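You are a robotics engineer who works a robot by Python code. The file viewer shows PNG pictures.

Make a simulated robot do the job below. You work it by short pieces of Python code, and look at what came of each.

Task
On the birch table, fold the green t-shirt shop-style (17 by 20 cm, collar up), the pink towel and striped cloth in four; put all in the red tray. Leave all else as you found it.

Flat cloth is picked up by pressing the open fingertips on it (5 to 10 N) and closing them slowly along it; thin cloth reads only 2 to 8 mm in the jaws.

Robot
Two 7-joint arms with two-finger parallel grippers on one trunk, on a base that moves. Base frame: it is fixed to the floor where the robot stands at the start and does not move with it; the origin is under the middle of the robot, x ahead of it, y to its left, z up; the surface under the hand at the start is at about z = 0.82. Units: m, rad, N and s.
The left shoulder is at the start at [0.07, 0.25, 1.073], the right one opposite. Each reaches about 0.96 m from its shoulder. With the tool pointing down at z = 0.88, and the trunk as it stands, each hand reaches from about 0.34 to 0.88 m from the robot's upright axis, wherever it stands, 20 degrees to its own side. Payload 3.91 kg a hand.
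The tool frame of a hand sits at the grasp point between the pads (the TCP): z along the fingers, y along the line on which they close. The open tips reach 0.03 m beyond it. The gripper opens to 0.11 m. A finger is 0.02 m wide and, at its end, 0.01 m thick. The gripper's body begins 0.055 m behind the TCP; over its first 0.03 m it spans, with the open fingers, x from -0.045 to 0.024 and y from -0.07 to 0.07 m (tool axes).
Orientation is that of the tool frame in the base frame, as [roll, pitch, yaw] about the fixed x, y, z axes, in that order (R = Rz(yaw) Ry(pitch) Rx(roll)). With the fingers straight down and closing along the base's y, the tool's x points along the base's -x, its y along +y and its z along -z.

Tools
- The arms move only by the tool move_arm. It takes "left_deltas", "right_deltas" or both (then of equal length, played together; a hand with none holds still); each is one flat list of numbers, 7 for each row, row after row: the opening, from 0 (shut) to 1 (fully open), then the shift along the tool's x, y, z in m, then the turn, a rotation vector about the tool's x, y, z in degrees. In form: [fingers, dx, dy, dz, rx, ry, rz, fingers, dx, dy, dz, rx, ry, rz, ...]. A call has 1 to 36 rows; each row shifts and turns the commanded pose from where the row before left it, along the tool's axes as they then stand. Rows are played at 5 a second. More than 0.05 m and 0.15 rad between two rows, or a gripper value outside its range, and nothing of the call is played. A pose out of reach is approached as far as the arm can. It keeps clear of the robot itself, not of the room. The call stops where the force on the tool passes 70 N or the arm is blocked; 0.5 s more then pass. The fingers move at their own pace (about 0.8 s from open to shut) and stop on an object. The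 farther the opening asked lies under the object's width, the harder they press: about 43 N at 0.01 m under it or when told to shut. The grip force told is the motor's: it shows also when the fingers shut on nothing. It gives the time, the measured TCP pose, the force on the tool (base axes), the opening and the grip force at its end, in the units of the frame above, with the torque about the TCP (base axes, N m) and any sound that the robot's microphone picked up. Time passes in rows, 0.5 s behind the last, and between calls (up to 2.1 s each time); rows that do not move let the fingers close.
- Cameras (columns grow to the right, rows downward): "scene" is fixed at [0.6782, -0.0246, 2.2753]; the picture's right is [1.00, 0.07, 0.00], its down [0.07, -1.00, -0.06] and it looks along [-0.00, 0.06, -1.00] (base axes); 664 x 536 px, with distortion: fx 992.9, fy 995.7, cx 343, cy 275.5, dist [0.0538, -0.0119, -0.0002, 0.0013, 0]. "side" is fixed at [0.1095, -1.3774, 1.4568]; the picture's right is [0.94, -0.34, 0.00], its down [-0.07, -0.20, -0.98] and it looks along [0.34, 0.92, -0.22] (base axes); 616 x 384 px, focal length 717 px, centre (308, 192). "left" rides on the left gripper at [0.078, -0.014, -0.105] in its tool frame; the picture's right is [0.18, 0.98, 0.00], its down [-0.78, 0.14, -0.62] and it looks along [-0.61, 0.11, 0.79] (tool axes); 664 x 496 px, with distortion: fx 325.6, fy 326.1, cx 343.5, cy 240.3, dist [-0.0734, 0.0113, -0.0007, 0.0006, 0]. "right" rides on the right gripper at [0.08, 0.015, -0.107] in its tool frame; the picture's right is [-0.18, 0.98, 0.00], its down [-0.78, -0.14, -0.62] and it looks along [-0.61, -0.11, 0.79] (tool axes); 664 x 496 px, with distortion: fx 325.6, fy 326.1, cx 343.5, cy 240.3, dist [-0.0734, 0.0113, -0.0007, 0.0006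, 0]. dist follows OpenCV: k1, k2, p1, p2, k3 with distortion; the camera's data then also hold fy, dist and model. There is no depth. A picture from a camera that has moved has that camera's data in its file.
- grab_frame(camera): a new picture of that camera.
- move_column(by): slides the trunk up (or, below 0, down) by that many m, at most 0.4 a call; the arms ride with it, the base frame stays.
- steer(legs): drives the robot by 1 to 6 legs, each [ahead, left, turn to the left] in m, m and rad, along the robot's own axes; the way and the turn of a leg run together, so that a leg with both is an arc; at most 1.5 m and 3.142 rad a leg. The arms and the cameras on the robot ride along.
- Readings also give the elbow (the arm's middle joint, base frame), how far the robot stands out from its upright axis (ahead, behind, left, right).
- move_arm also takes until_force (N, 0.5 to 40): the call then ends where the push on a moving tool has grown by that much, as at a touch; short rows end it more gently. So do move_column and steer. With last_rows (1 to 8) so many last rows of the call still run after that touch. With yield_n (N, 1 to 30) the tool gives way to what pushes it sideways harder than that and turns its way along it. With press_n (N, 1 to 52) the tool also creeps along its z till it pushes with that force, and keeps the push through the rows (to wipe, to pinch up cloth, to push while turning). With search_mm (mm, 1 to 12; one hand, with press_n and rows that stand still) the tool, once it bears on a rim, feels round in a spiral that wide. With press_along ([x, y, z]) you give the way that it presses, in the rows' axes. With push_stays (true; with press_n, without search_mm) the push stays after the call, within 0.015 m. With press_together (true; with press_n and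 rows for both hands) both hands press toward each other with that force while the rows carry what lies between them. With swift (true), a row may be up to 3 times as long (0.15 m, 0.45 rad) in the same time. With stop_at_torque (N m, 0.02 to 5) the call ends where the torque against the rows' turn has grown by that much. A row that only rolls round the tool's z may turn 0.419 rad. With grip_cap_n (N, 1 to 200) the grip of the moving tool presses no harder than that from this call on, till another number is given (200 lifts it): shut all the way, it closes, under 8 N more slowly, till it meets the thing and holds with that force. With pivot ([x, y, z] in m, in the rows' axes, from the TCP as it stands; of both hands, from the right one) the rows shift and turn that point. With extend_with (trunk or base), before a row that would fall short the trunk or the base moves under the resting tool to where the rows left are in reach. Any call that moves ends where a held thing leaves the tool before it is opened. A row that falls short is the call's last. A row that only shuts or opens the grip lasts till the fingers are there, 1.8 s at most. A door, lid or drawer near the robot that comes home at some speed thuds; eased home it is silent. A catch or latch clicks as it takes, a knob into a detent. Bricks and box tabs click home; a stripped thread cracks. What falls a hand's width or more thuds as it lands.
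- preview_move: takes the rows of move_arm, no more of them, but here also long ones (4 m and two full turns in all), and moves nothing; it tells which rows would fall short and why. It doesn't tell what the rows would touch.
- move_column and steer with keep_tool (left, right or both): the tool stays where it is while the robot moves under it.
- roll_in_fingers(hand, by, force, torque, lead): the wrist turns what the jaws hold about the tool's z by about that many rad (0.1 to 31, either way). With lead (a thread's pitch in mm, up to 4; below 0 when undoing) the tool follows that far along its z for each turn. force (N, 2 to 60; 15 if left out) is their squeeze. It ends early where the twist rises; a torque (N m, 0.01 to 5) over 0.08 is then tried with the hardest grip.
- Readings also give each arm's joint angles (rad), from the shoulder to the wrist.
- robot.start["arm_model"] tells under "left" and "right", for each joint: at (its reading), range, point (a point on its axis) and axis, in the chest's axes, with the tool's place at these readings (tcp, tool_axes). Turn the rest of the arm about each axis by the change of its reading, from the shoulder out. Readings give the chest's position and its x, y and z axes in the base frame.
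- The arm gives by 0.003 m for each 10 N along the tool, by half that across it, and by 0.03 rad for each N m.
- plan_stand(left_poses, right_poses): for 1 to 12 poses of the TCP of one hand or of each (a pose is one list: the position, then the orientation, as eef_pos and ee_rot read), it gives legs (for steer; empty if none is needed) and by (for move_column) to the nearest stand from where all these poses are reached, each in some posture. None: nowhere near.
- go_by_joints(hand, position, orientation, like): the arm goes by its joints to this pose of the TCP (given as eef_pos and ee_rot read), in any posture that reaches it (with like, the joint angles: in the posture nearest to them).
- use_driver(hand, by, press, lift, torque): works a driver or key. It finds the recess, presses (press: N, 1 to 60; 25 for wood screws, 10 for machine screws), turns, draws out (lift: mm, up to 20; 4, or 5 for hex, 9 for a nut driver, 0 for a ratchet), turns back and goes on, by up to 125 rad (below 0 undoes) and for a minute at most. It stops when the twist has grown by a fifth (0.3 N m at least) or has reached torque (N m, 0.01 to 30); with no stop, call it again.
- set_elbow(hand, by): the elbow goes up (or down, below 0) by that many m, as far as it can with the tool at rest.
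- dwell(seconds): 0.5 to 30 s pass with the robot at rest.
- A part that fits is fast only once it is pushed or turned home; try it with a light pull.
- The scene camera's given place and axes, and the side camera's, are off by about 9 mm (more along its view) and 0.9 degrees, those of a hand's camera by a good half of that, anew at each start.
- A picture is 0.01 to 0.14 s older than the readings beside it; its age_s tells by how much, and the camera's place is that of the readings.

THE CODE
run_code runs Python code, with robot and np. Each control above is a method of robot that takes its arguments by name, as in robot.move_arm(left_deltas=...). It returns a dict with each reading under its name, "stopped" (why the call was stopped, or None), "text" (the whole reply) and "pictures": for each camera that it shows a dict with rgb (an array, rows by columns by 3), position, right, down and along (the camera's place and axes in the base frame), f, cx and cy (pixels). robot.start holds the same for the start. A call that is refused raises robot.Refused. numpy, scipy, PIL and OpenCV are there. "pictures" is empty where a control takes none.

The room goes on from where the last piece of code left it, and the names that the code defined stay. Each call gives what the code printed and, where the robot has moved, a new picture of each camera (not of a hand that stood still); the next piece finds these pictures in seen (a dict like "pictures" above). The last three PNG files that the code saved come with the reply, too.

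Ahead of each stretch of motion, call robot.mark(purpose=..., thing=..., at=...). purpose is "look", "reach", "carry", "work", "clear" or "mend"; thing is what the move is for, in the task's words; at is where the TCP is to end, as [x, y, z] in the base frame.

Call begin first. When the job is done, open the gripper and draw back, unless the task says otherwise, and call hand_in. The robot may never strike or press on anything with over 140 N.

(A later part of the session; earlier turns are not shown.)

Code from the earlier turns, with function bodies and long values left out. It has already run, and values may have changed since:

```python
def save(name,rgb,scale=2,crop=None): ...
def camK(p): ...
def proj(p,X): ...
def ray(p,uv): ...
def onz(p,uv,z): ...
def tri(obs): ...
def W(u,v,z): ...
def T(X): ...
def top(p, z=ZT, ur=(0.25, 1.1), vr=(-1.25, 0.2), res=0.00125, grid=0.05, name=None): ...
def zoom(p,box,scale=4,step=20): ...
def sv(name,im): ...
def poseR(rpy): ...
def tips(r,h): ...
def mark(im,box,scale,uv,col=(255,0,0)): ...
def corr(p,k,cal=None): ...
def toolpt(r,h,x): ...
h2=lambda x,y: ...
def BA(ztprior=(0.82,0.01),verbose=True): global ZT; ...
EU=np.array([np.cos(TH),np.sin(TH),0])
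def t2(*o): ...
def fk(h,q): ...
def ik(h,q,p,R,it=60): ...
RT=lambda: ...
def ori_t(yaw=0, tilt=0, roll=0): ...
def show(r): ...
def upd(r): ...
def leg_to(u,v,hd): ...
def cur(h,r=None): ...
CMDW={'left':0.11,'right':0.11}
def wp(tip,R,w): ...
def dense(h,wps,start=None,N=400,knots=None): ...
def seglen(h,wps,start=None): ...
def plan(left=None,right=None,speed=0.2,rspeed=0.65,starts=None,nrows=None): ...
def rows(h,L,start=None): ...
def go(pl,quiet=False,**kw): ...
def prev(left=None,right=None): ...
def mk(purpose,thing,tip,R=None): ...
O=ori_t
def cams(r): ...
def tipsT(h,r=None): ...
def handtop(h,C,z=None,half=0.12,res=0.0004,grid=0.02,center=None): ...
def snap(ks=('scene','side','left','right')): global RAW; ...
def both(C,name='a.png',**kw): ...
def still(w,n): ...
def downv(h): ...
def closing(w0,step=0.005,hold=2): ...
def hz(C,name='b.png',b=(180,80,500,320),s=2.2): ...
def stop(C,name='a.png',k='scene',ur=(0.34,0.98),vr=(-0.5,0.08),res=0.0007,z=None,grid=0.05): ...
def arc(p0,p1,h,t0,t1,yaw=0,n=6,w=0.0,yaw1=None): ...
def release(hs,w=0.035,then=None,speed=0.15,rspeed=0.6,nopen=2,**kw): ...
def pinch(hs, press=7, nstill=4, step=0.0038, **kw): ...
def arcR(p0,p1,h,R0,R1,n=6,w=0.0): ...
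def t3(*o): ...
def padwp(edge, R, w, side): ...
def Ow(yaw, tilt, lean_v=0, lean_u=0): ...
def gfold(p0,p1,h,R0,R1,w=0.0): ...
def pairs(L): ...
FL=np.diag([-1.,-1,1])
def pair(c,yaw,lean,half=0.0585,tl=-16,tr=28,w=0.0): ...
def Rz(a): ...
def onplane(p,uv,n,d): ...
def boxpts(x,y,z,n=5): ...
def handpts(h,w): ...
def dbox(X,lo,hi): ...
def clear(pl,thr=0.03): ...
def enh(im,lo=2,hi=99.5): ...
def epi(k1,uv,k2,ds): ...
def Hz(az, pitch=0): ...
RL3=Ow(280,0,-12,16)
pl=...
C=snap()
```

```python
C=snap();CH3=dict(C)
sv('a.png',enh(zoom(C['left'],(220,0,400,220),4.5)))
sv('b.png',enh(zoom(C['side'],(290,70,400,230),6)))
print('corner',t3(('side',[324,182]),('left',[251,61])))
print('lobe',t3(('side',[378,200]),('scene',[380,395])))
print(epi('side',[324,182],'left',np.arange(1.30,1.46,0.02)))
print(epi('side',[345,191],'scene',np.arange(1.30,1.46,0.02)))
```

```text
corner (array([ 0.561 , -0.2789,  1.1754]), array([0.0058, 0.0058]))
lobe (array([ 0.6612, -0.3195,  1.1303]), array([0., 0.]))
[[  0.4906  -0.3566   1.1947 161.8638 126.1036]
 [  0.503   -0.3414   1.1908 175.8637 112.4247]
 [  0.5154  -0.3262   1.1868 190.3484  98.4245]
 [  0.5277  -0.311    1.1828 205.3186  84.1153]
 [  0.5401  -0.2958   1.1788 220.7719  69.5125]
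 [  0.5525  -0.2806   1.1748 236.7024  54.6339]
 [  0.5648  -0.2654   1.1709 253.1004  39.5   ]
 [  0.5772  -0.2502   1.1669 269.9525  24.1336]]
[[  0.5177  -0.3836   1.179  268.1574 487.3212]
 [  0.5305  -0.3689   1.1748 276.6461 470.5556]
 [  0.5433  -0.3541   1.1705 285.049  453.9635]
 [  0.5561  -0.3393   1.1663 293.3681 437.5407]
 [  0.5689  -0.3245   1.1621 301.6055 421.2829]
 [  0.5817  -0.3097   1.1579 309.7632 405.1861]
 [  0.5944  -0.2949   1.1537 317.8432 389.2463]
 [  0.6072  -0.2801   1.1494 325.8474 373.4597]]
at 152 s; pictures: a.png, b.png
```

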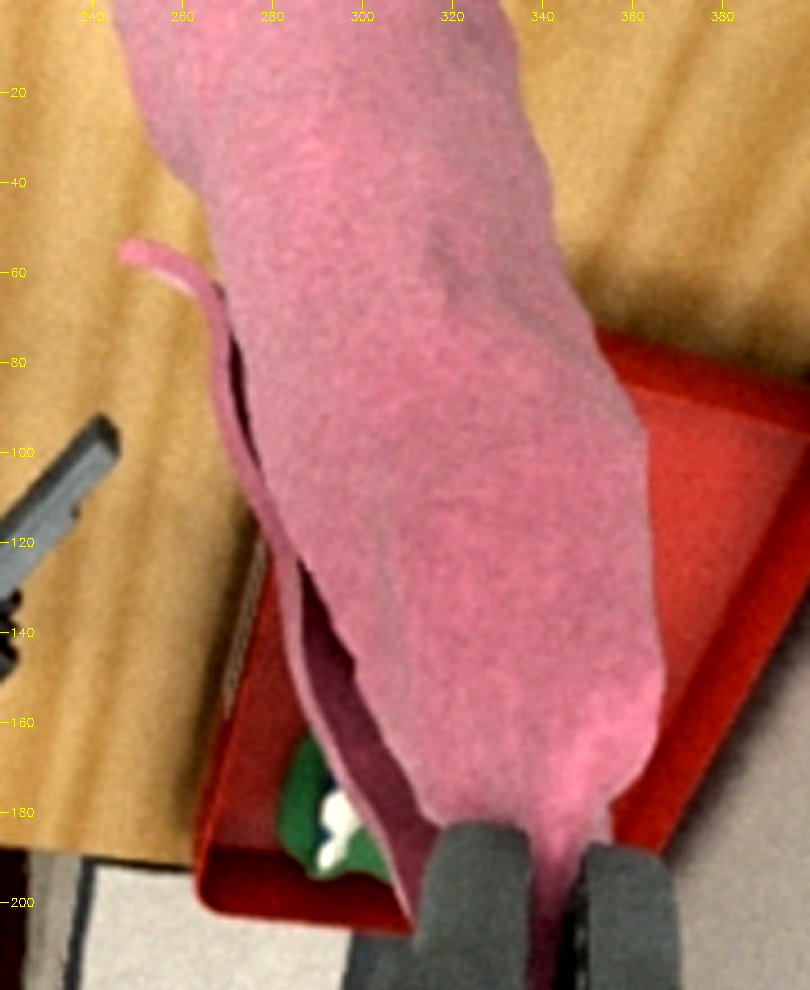

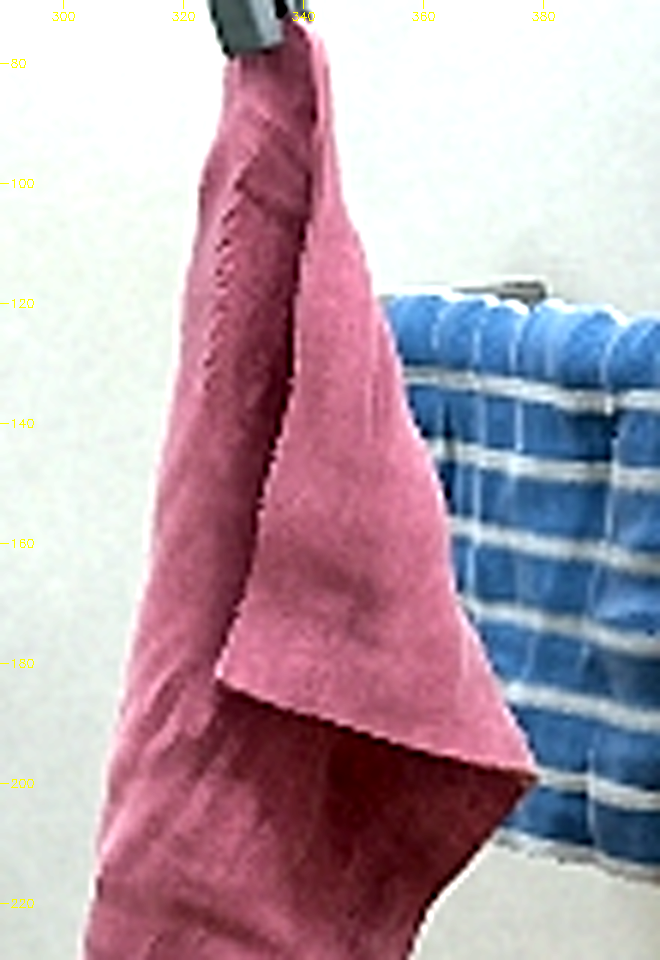

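```python
Rg=Hz(18,-5);K=np.array([0.557,-.281,1.177])
preR=K-Rg[:,2]*0.04
def spread(u,vc,z,lean,half=0.112,sl=18,sr=18,w=0.0):
    # both at yaw -90; lean>0: fingers point to +u; splay: fingers point inward
    return wp((u,vc+half,z),Ow(-90,sl,0,lean),w),wp((u,vc-half,z),Ow(-90,-sr,0,lean),w)
pL,RLc=cur('left')
hold=wp(pL,RLc,0)
seqR=[wp((0.52,-.35,1.10),Hz(40,-2),.04),wp(preR,Rg,.04),wp(K+Rg[:,2]*0.02,Rg,.04),wp((0.58,-.33,1.23),Hz(50,35),0)]
seqL=[hold,hold,hold,wp((0.60,-.19,1.35),Ow(275,10,0,12),0)]
for s in(spread(0.62,-.24,1.28,10),spread(0.68,-.24,1.25,10),spread(0.48,-.24,1.04,10),spread(0.66,-.24,.84,-15)):
    seqL.append(s[0]);seqR.append(s[1])
prev(left=seqL,right=seqR);
```

```text
right hand would fall short: row 5, 6, 7, 8 (row 5: joint 7 at its end (1 is at the shoulder); short by 0.045 m and 0.506 rad; another posture of the arm reaches the last pose; with extend_with the robot looks for a place from which the rows are in reach)
at 152 s; pictures: scene, side
```

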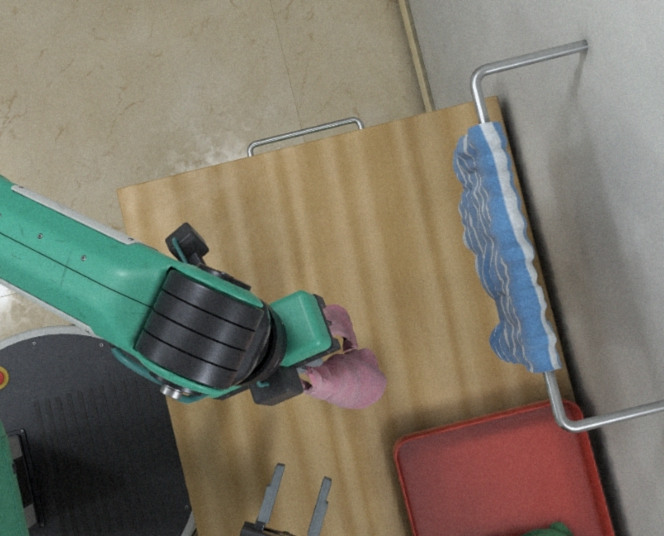

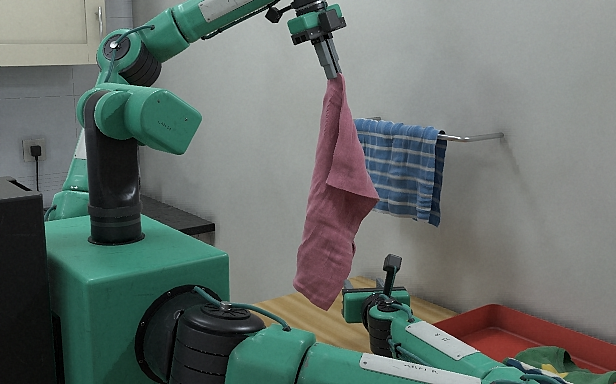

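```python
seqR=[wp((0.52,-.35,1.10),Hz(40,-2),.04),wp(preR,Rg,.04),wp(K+Rg[:,2]*0.02,Rg,.04),wp((0.59,-.32,1.19),Hz(60,-3),0),wp((0.60,-.35,1.21),Hz(92,8),0)]
seqL=[hold,hold,hold,wp((0.605,-.22,1.365),Ow(277,10,0,15),0),wp((0.61,-.19,1.34),Ow(274,14,0,12),0)]
for s in(spread(0.62,-.24,1.28,10),spread(0.68,-.24,1.25,10),spread(0.48,-.24,1.04,10),spread(0.66,-.24,.84,-15)):
    seqL.append(s[0]);seqR.append(s[1])
prev(left=seqL,right=seqR);
```

```text
every row is in reach
at 152 s; pictures: scene, side
```

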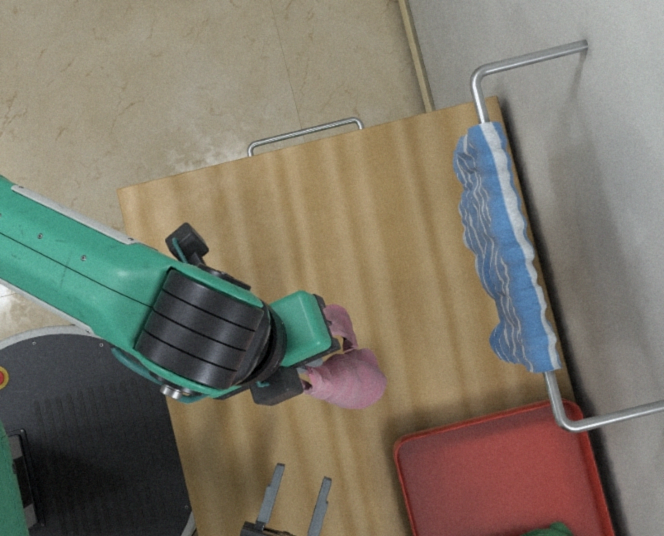

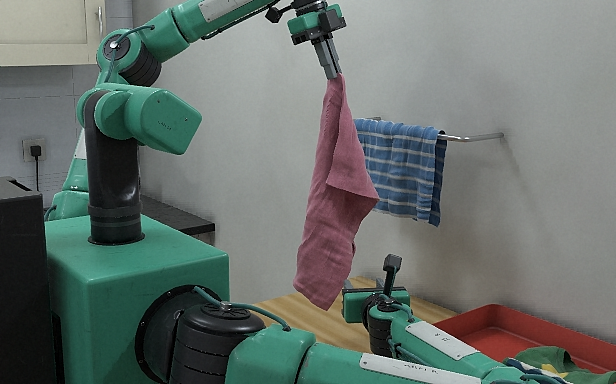

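```python
pl=plan(right=[wp((0.52,-.35,1.10),Hz(40,-2),.04),wp(preR,Rg,.04)],speed=0.17,rspeed=0.6)
mk('reach','pink towel',preR,Rg)
r=go(pl);C=snap()
def ov(k,h,box,s,extra=None):
    im=enh(zoom(C[k],box,s));return mark(im,box,s,proj(C[k],tipsT(h)),(0,255,0))
sv('a.png',np.hstack([ov('right','right',(240,60,460,280),3.5),ov('left','right',(160,0,380,220),3.5)]))
sv('b.png',ov('side','right',(270,130,400,230),6))
```

```text
rows 9
t=154.3 stopped=None
 left tip(uvz)=[ 0.6003 -0.2487  1.3798] zax=[ 0.27 -0.2  -0.94] F=[-0.2  0.2 -0.4] w=0.0048 g=6.4 q=[ 2.69  0.35 -2.1   1.08 -0.65  1.68  2.38] elb=[ 0.27 -0.01  1.41]
 right tip(uvz)=[ 0.5181 -0.2918  1.1739] zax=[0.95 0.31 0.08] F=[-0.9  0.7  0.9] w=0.0416 g=0.1 q=[ 1.8   0.18 -1.46  2.29  0.19 -1.8  -1.56] elb=[ 0.48 -0.69  1.17]
 err right [-1.   1.5  0.4] 0.5
["right joints allow a turn about the tool's z of: [2.967, -2.618]"]
at 155 s; pictures: scene, right, side, a.png, b.png
```

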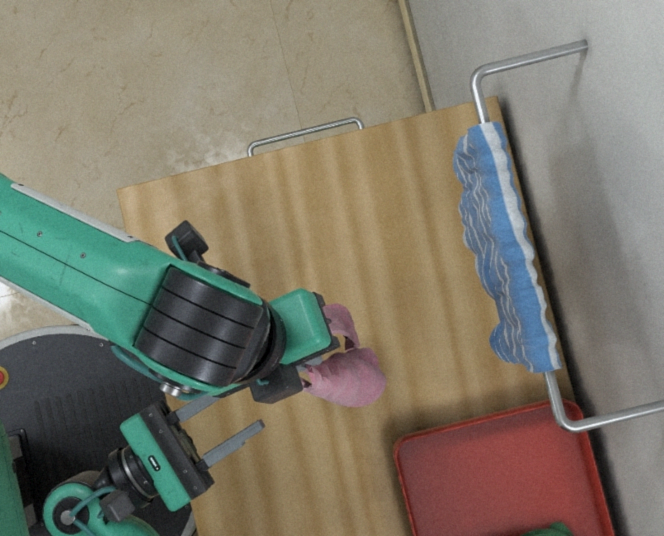

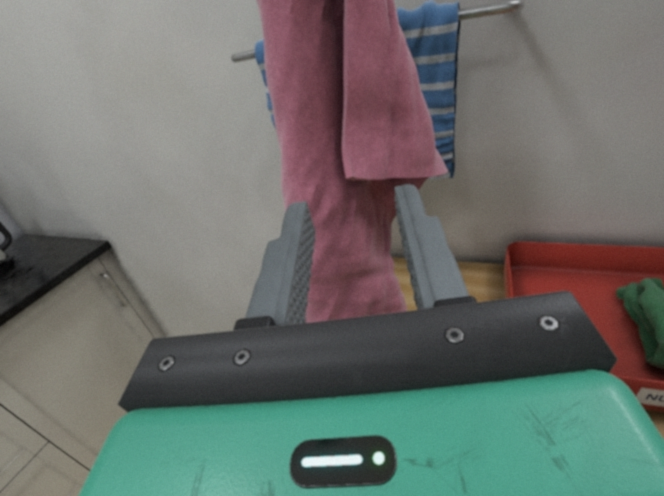

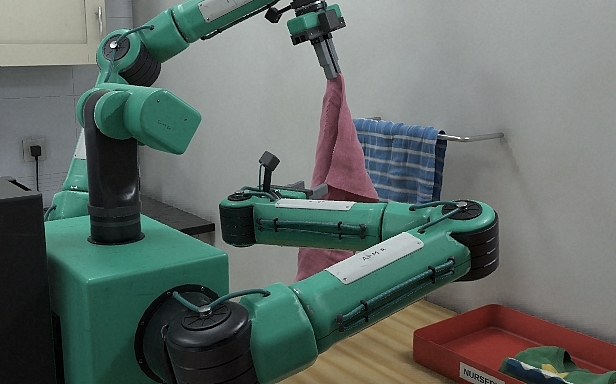

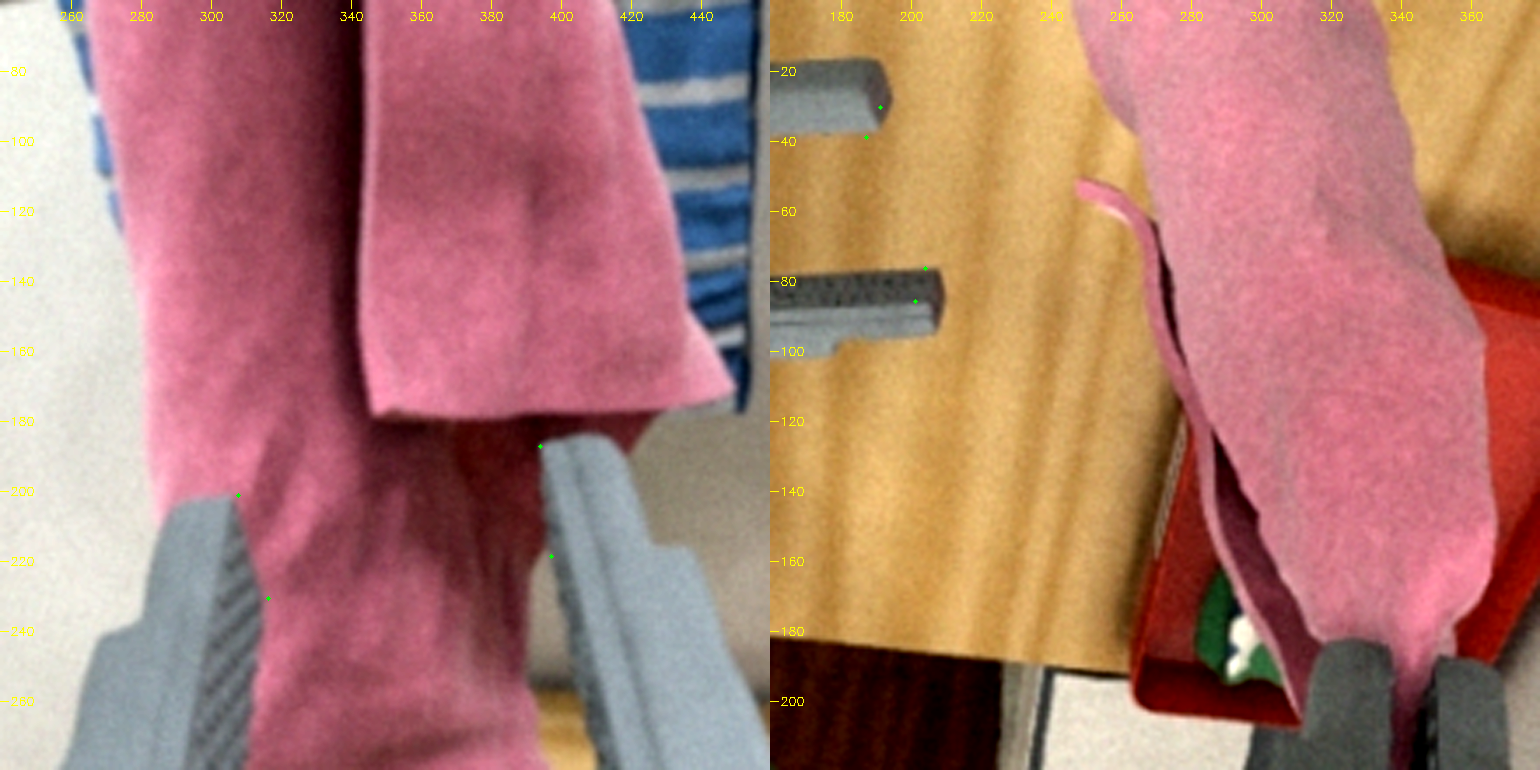

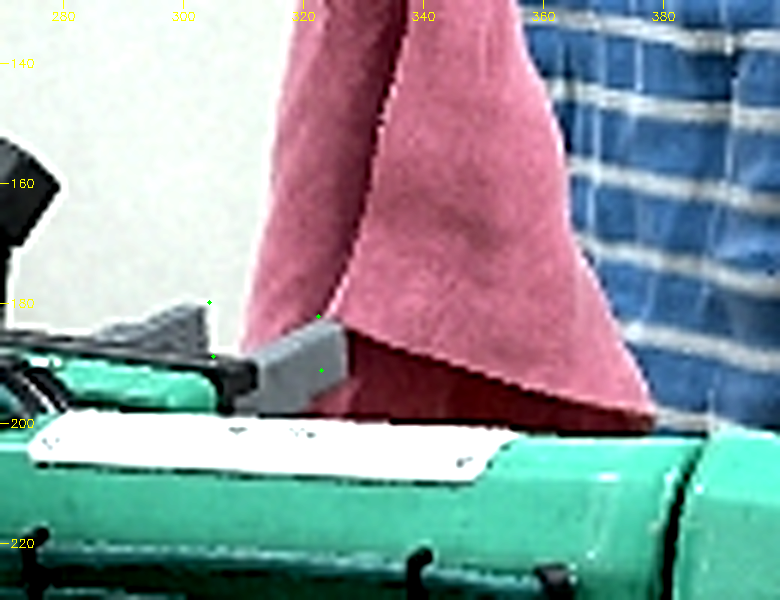

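```python
K,e=t3(('right',[346,178]),('left',[247,53]));print(K,e)
G=K+Rg[:,2]*0.019+Rg[:,1]*0.006+np.array([0,0,0.003])
pl=plan(right=[wp(G,Rg,.038)],speed=0.07)
pl['right']+=[(G,Rg,0.0)]
mk('reach','pink towel',G,Rg)
r=go(pl);C=snap()
sv('a.png',np.hstack([ov('right','right',(240,60,460,280),3.5),ov('left','right',(160,0,380,220),3.5)]))
```

```text
[ 0.5604 -0.2748  1.1732] [0.0013 0.0013]
rows 8
t=162.1 stopped=None
 left tip(uvz)=[ 0.6003 -0.2485  1.3798] zax=[ 0.27 -0.2  -0.94] F=[-0.2  0.2 -0.5] w=0.0048 g=5.8 q=[ 2.69  0.35 -2.1   1.08 -0.65  1.68  2.39] elb=[ 0.27 -0.01  1.41]
 right tip(uvz)=[ 0.5805 -0.2751  1.1774] zax=[0.95 0.31 0.09] F=[-1.   0.7  0.9] w=0.0032 g=5.4 q=[ 1.78  0.2  -1.48  2.13  0.15 -1.62 -1.57] elb=[ 0.48 -0.7   1.16]
 err right [ 0.3 -0.4 -0.5] 0.1
["right joints allow a turn about the tool's z of: [2.967, -2.618]"]
at 162 s; pictures: scene, right, side, a.png
```

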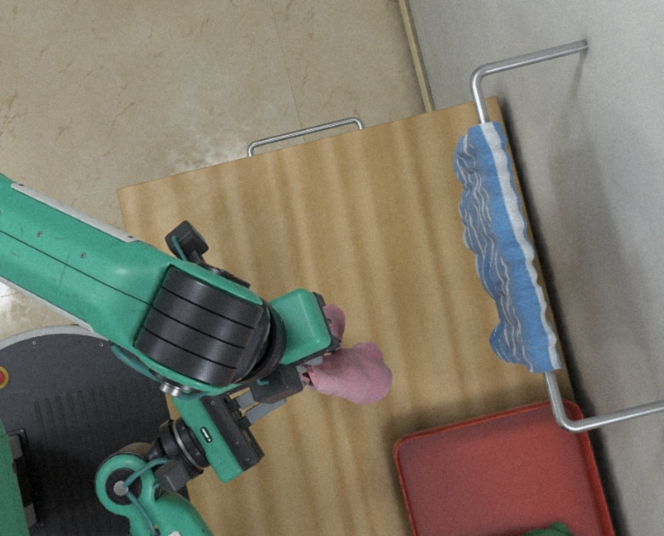

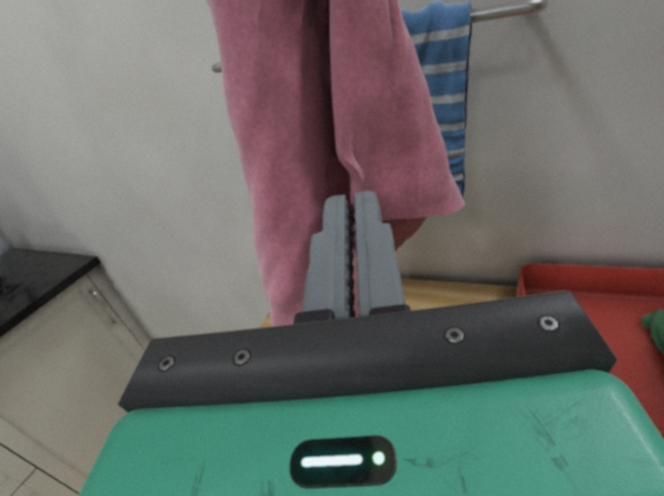

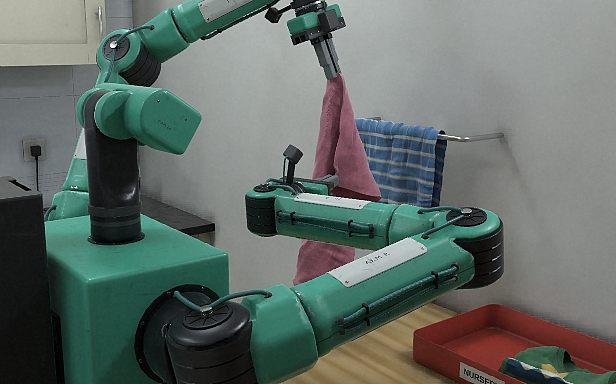

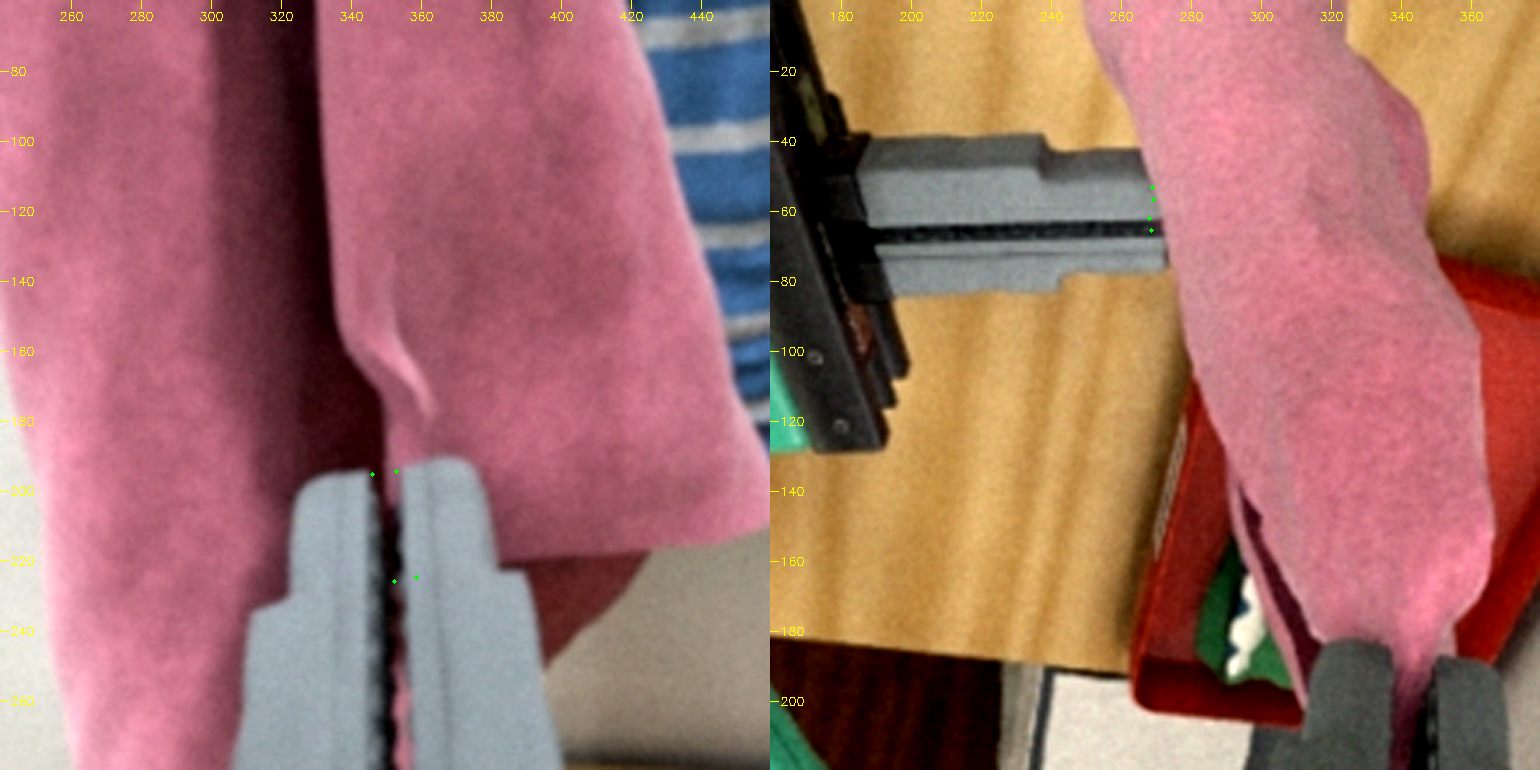

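```python
sp=spread(0.63,-.24,1.275,8,half=0.103)
seqR=[wp((0.595,-.315,1.19),Hz(60,-3),0),wp((0.605,-.34,1.21),Hz(92,8),0),sp[1]]
seqL=[wp((0.605,-.22,1.365),Ow(277,10,0,15),0),wp((0.615,-.19,1.345),Ow(274,14,0,12),0),sp[0]]
pl=plan(left=seqL,right=seqR,speed=0.12,rspeed=0.6)
print([round(float(np.linalg.norm(a[0]-b[0])),3) for a,b in zip(pl['left'],pl['right'])]);prev(**pl);clear(pl)
mk('work','pink towel',sp[1][0],sp[1][1])
r=go(pl);C=snap();sv('a.png',enh(zoom(C['side'],(240,90,440,340),4)))
```

```text
[0.205, 0.203, 0.202, 0.201, 0.2, 0.2, 0.199, 0.2, 0.201, 0.201, 0.202, 0.203, 0.2, 0.197, 0.196, 0.195, 0.196, 0.196, 0.198, 0.2, 0.202, 0.205, 0.206]
every row is in reach
left {}
right {}
hands 0.119 22
rows 23
t=168.0 stopped=None
 left tip(uvz)=[ 0.6296 -0.1383  1.2754] zax=[ 0.14 -0.31 -0.94] F=[-0.2  0.2 -0.1] w=0.0048 g=5.8 q=[ 2.56  0.64 -2.11  1.25 -0.69  1.64  2.13] elb=[0.29 0.09 1.34]
 right tip(uvz)=[ 0.6283 -0.3429  1.2758] zax=[ 0.14  0.31 -0.94] F=[ 0.2  0.3 -0.2] w=0.0032 g=5.3 q=[ 2.56  0.09 -2.17  1.07 -0.39  1.43 -0.84] elb=[ 0.32 -0.65  1.4 ]
 err left [-0.4 -1.3  0.4] 0.4
 err right [-1.7  0.1  0.8] 0.4
["left joints allow a turn about the tool's z of: [5.236, -1.047]", "right joints allow a turn about the tool's z of: [4.014, -2.443]"]
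at 168 s; pictures: scene, right, left, side, a.png
```

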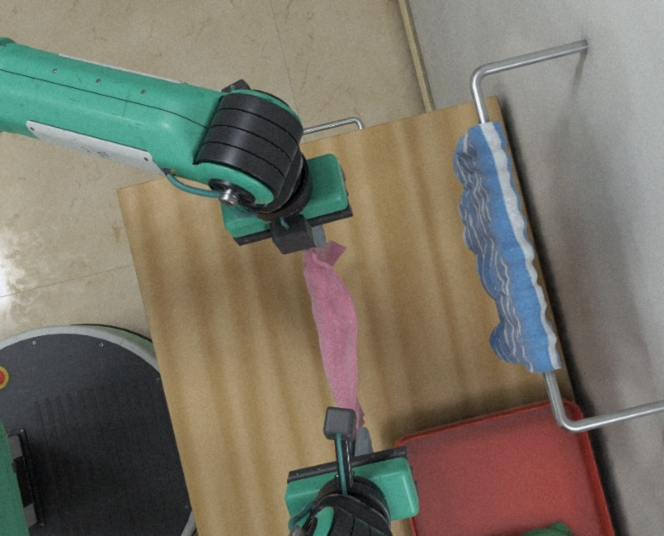

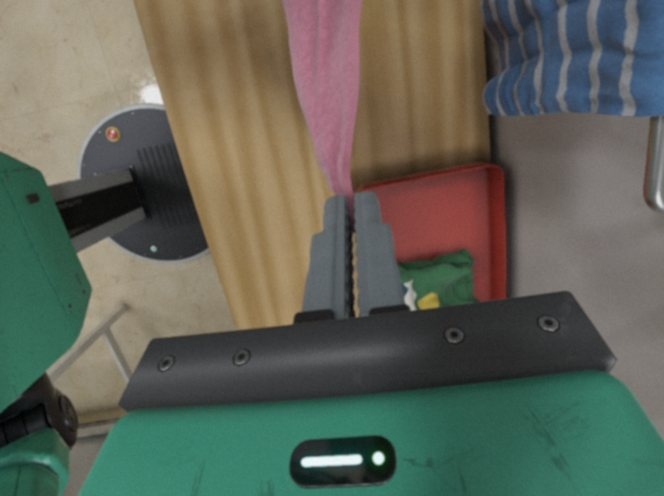

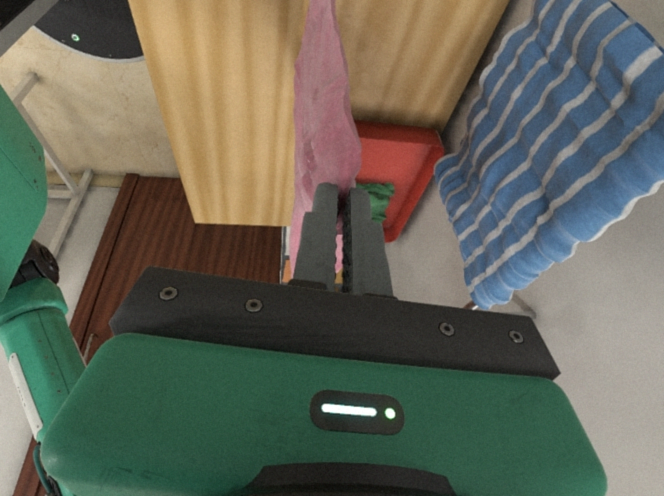

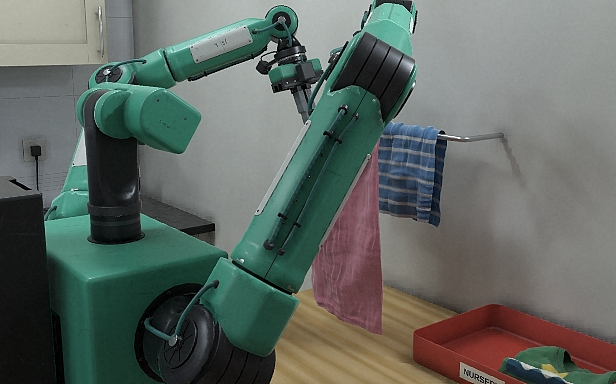

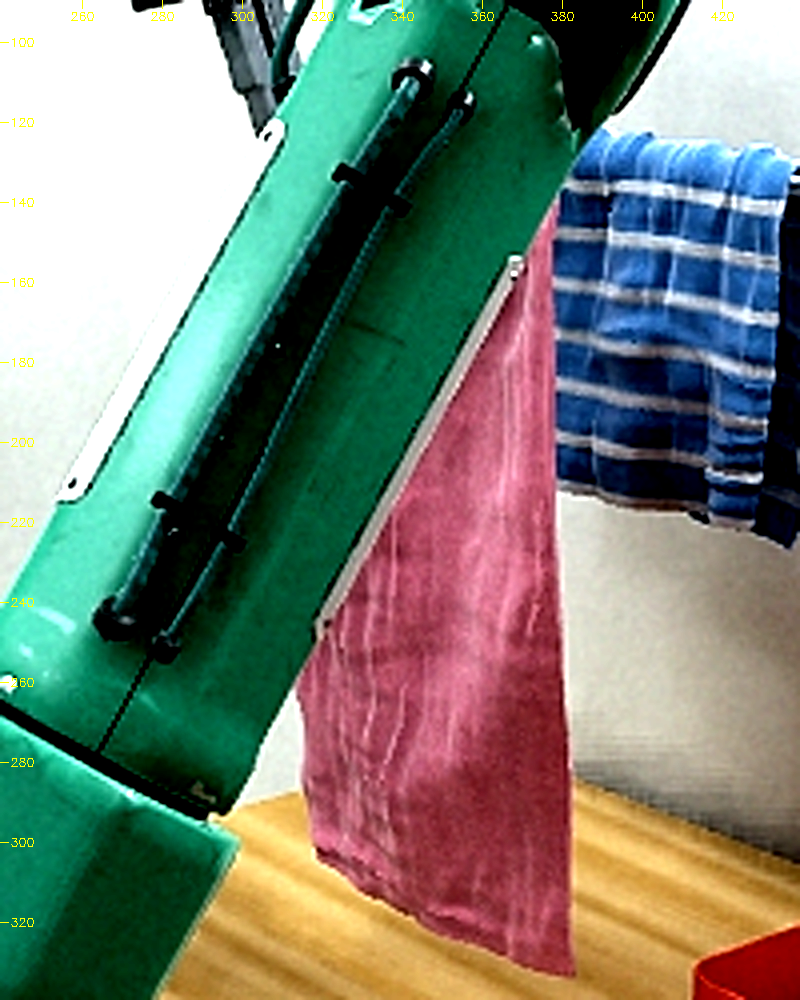

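```python
C=snap()
for u in(0.62,0.635,0.65): print(T(onplane(C['side'],[[318,304],[383,333],[378,150]],EU,u)))
sv('a.png',np.hstack([enh(zoom(C['scene'],(270,220,410,460),3.5)),enh(zoom(C['left'],(250,0,420,240),3.5))]))
```

```text
[[ 0.62   -0.1778  0.875 ]
 [ 0.62   -0.3846  0.8769]
 [ 0.62   -0.3602  1.2412]]
[[ 0.635  -0.1591  0.8657]
 [ 0.635  -0.3691  0.8677]
 [ 0.635  -0.3444  1.2377]]
[[ 0.65   -0.1403  0.8564]
 [ 0.65   -0.3537  0.8584]
 [ 0.65   -0.3285  1.2343]]
at 170 s; pictures: a.png
```

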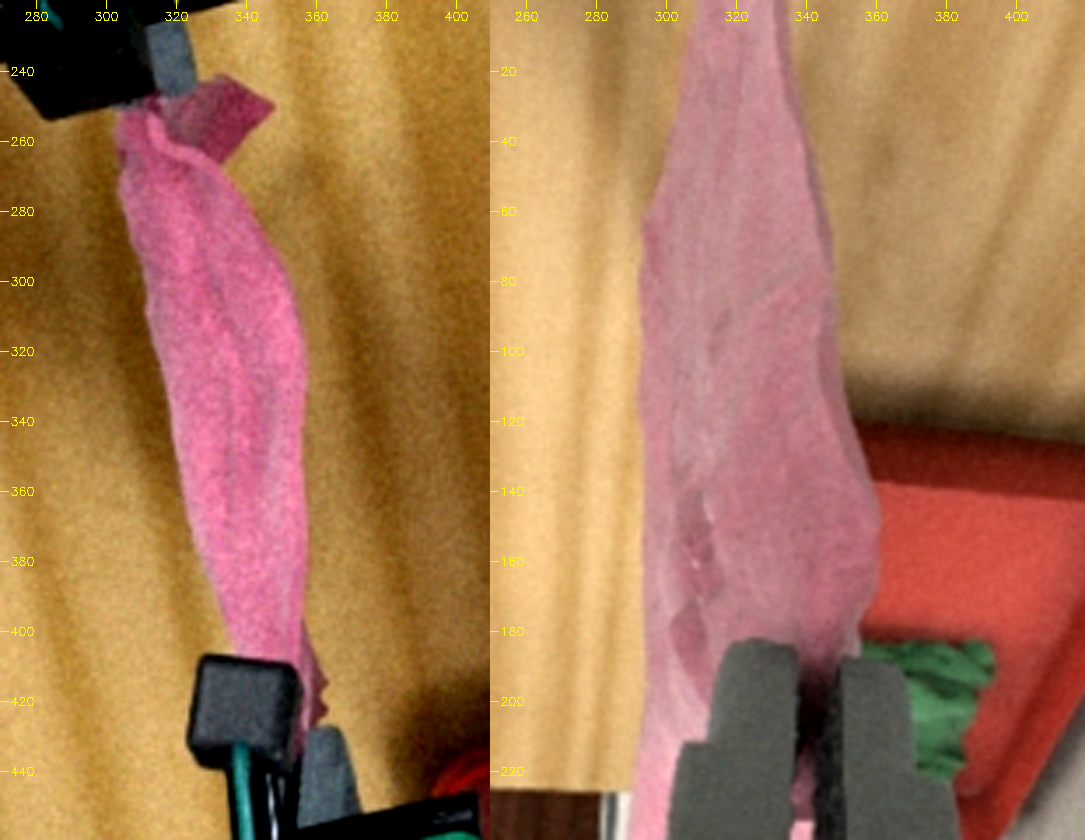

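```python
vc=-.23;hf=0.108
seq=[spread(0.68,vc,1.277,10,hf),spread(0.705,vc,1.265,10,hf),spread(0.69,vc,1.235,10,hf),spread(0.60,vc,1.145,8,hf),spread(0.487,vc,1.04,3,hf)]
pl=plan(**pairs(seq),speed=0.10,rspeed=0.5);prev(**pl);clear(pl)
mk('work','pink towel',seq[-1][0][0],seq[-1][0][1])
r=go(pl);C=snap();stop(C)
```

```text
every row is in reach
left {}
right {}
hands 0.121 0
rows 22
t=175.0 stopped=None
 left tip(uvz)=[ 0.4874 -0.1219  1.0399] zax=[ 0.05 -0.31 -0.95] F=[-0.3 -0.   0. ] w=0.0048 g=6.2 q=[ 2.48  1.12 -2.13  2.09 -0.96  1.36  2.43] elb=[0.23 0.22 1.22]
 right tip(uvz)=[ 0.4878 -0.3387  1.0395] zax=[ 0.05  0.31 -0.95] F=[-0.1  0.3  0.4] w=0.0032 g=5.8 q=[ 2.57  0.23 -2.2   1.93 -0.55  0.81 -0.51] elb=[ 0.32 -0.71  1.4 ]
 err left [ 0.4  0.1 -0.1] 0.4
 err right [ 0.8 -0.7 -0.5] 0.2
["left joints allow a turn about the tool's z of: [5.585, -0.698]", "right joints allow a turn about the tool's z of: [4.014, -2.967]"]
at 175 s; pictures: scene, right, left, side, a.png
```

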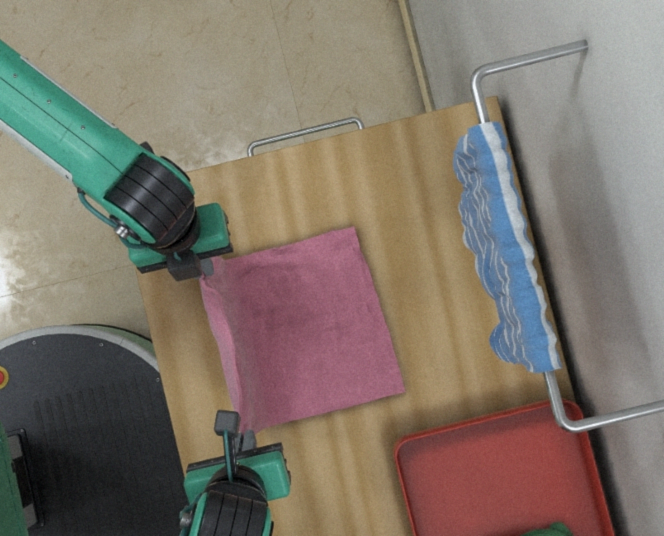

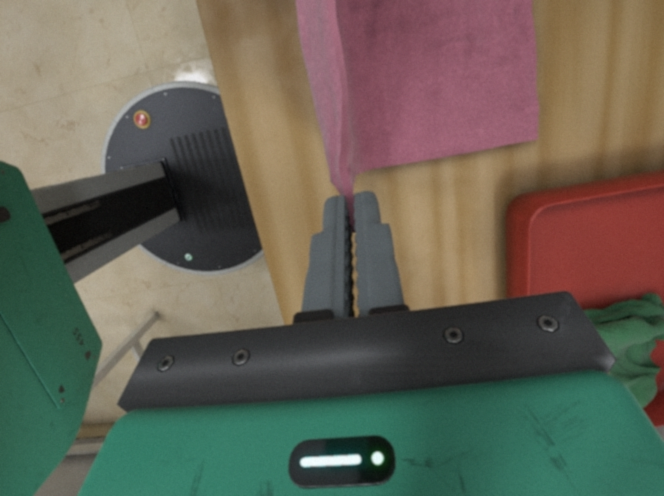

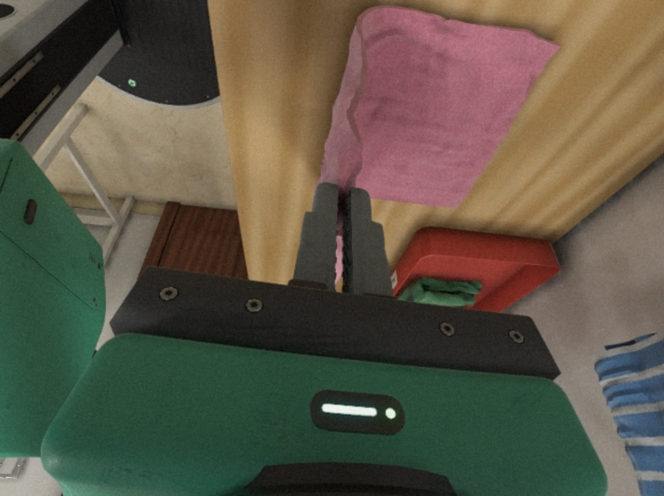

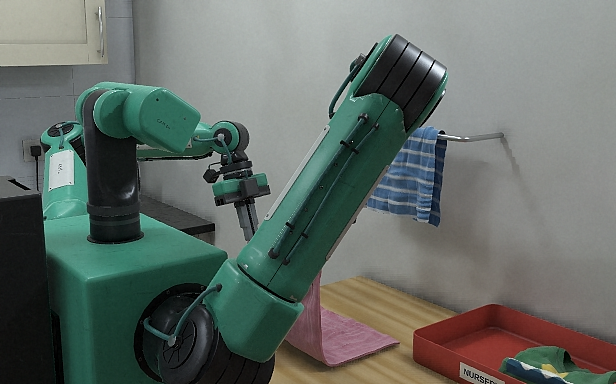

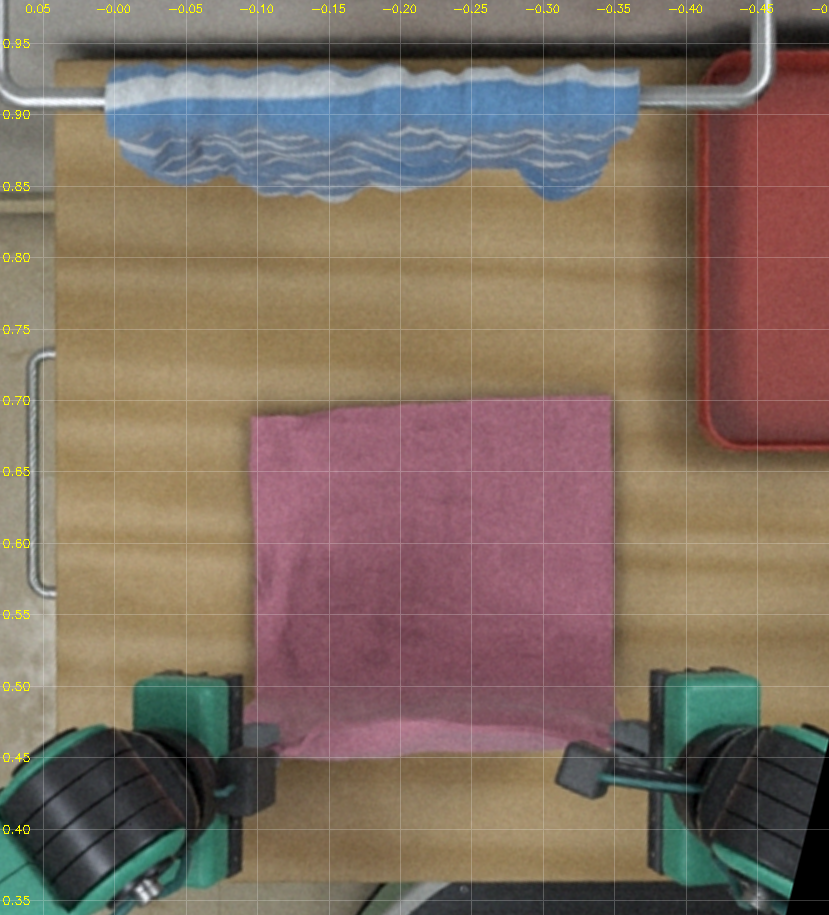

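```python
def sp2(uL,uR,z,lean,vL=-.121,vR=-.338,w=0.0,zR=None,sl=18,sr=18):
    return wp((uL,vL,z),Ow(-90,sl,0,lean),w),wp((uR,vR,zR or z),Ow(-90,-sr,0,lean),w)
seq=[sp2(0.52,0.525,1.005,-3),sp2(0.60,0.615,0.915,-15),sp2(0.666,0.690,0.846,-25,zR=0.842,sr=14)]
pl=plan(**pairs(seq),speed=0.11,rspeed=0.5);prev(**pl);clear(pl)
mk('work','pink towel',seq[-1][0][0],seq[-1][0][1])
r=go(pl);C=snap();stop(C);hz(C,b=(150,0,550,300),s=1.8)
```

```text
every row is in reach
left {}
right {'trayL': (0.006, 14)}
hands 0.121 14
rows 15
t=179.5 stopped=None
 left tip(uvz)=[ 0.6676 -0.1199  0.8462] zax=[-0.4  -0.31 -0.86] F=[-0.3  0.1 -0.1] w=0.0048 g=5.6 q=[ 1.82  0.64 -2.13  1.2  -0.76  1.52  2.02] elb=[0.42 0.09 1.14]
 right tip(uvz)=[ 0.6894 -0.3392  0.8411] zax=[-0.41  0.24 -0.88] F=[ 0.  -0.2  0.5] w=0.0032 g=5.2 q=[ 1.75 -0.02 -2.16  0.83 -0.55  1.47 -0.91] elb=[ 0.49 -0.61  1.13]
 err left [1.6 1.1 0.2] 0.2
 err right [-0.6 -1.2 -0.9] 0.3
["left joints allow a turn about the tool's z of: [5.236, -1.047]", "right joints allow a turn about the tool's z of: [4.014, -2.269]"]
at 180 s; pictures: scene, right, left, side, a.png, b.png
```

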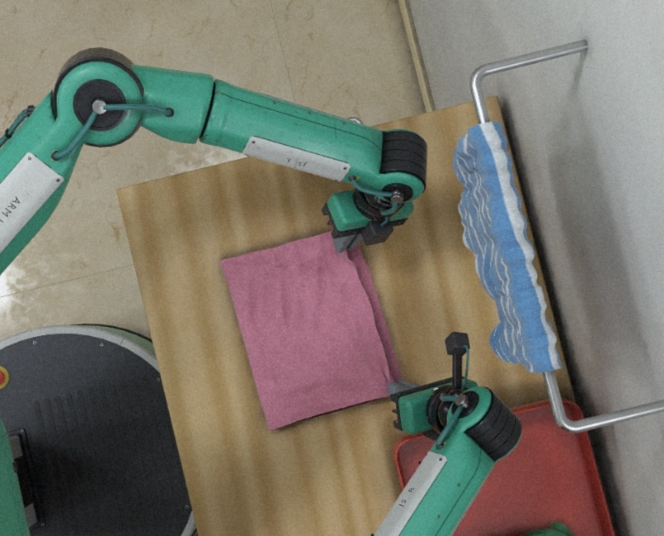

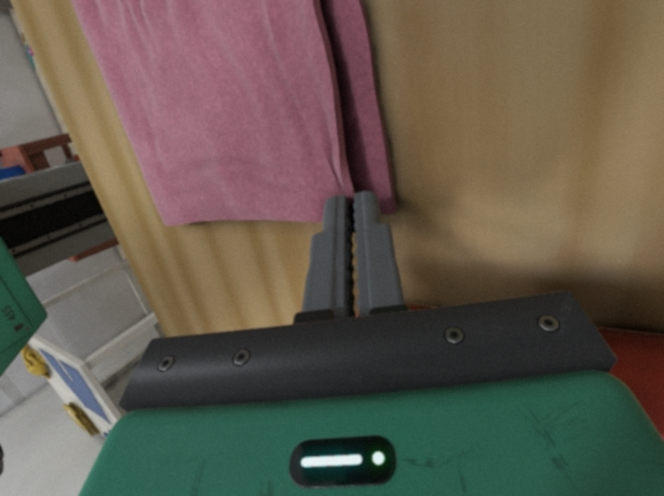

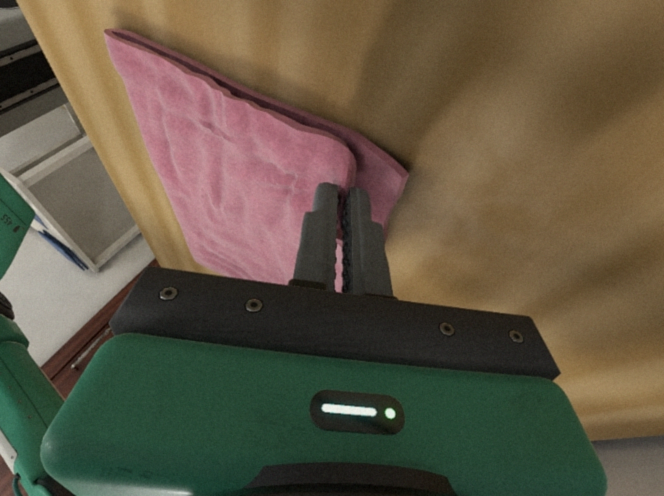

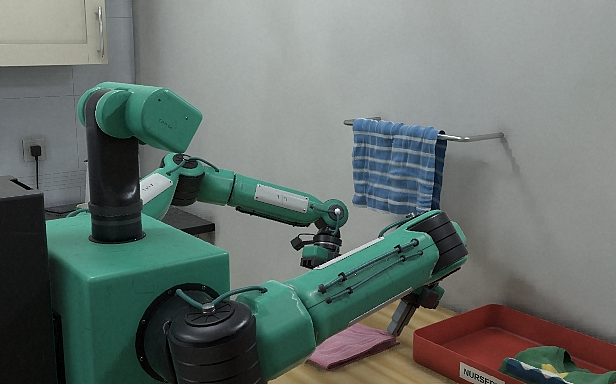

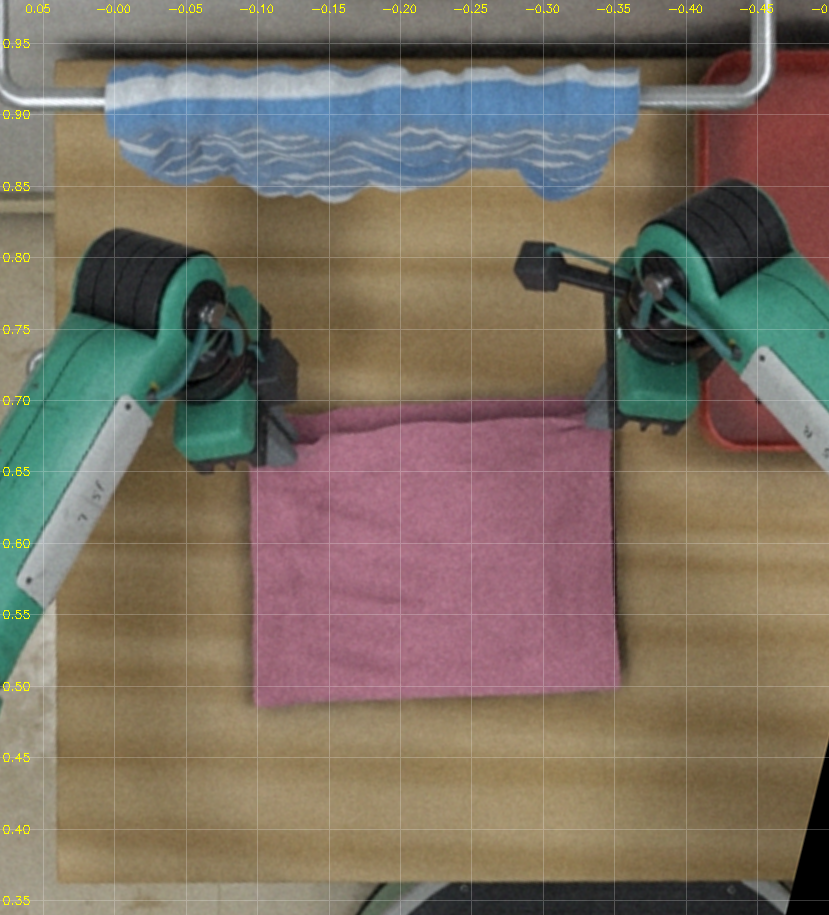

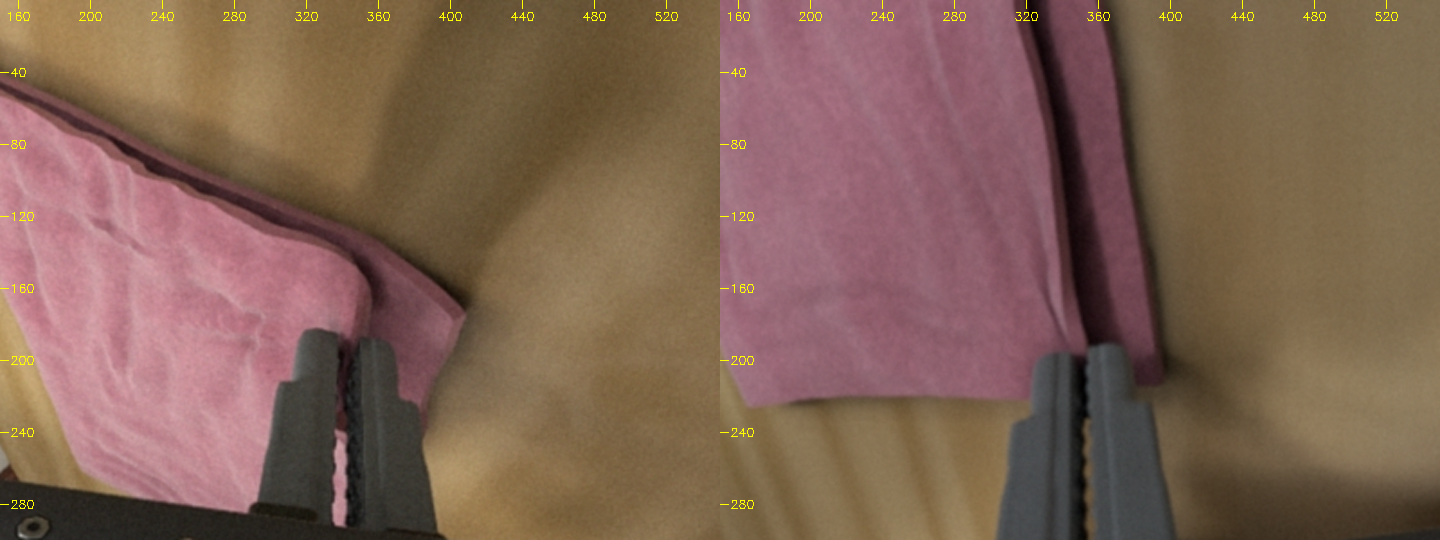

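```python
a0=sp2(0.672,0.695,0.844,-22,zR=0.842,sr=10,w=0.0);a1=sp2(0.675,0.697,0.845,-20,zR=0.843,sr=9,w=0.03);a2=sp2(0.677,0.699,0.849,-19,zR=0.847,sr=8,w=0.034)
def fn(u,v,z,tilt,near,lean=0,w=0.05):
    # near (left, camera to the far side) or far (right, camera to me); tilt>0: fingers point to +u; lean>0: fingers point to +v
    return wp((u,v,z),Ow(0,tilt,lean)@(FL if near else np.eye(3)),w)
vm=-.223
st={'left':a2[0][:2],'right':a2[1][:2]};CMDW.update(left=.034,right=.034)
pl=plan(left=[wp((0.675,-.115,.885),Ow(-100,14,0,-10),.036),wp((0.57,-.15,.91),Ow(215,5,0,18),.05),fn(0.517,vm,.86,28,True)],
        right=[wp((0.70,-.342,.885),Ow(-80,-6,0,-10),.036),wp((0.69,-.29,.905),Ow(-35,0,0,0),.05),fn(0.677,vm,.86,2,False)],speed=0.16,rspeed=0.65,starts=st)
pl={'left':[a0[0],a1[0],a1[0],a2[0]]+pl['left'],'right':[a0[1],a1[1],a1[1],a2[1]]+pl['right']}
prev(**pl);clear(pl);print(len(pl['left']))
```

```text
every row is in reach
left {}
right {'trayL': (0.015, 0)}
hands 0.012 18
21
at 180 s; pictures: scene, side
```

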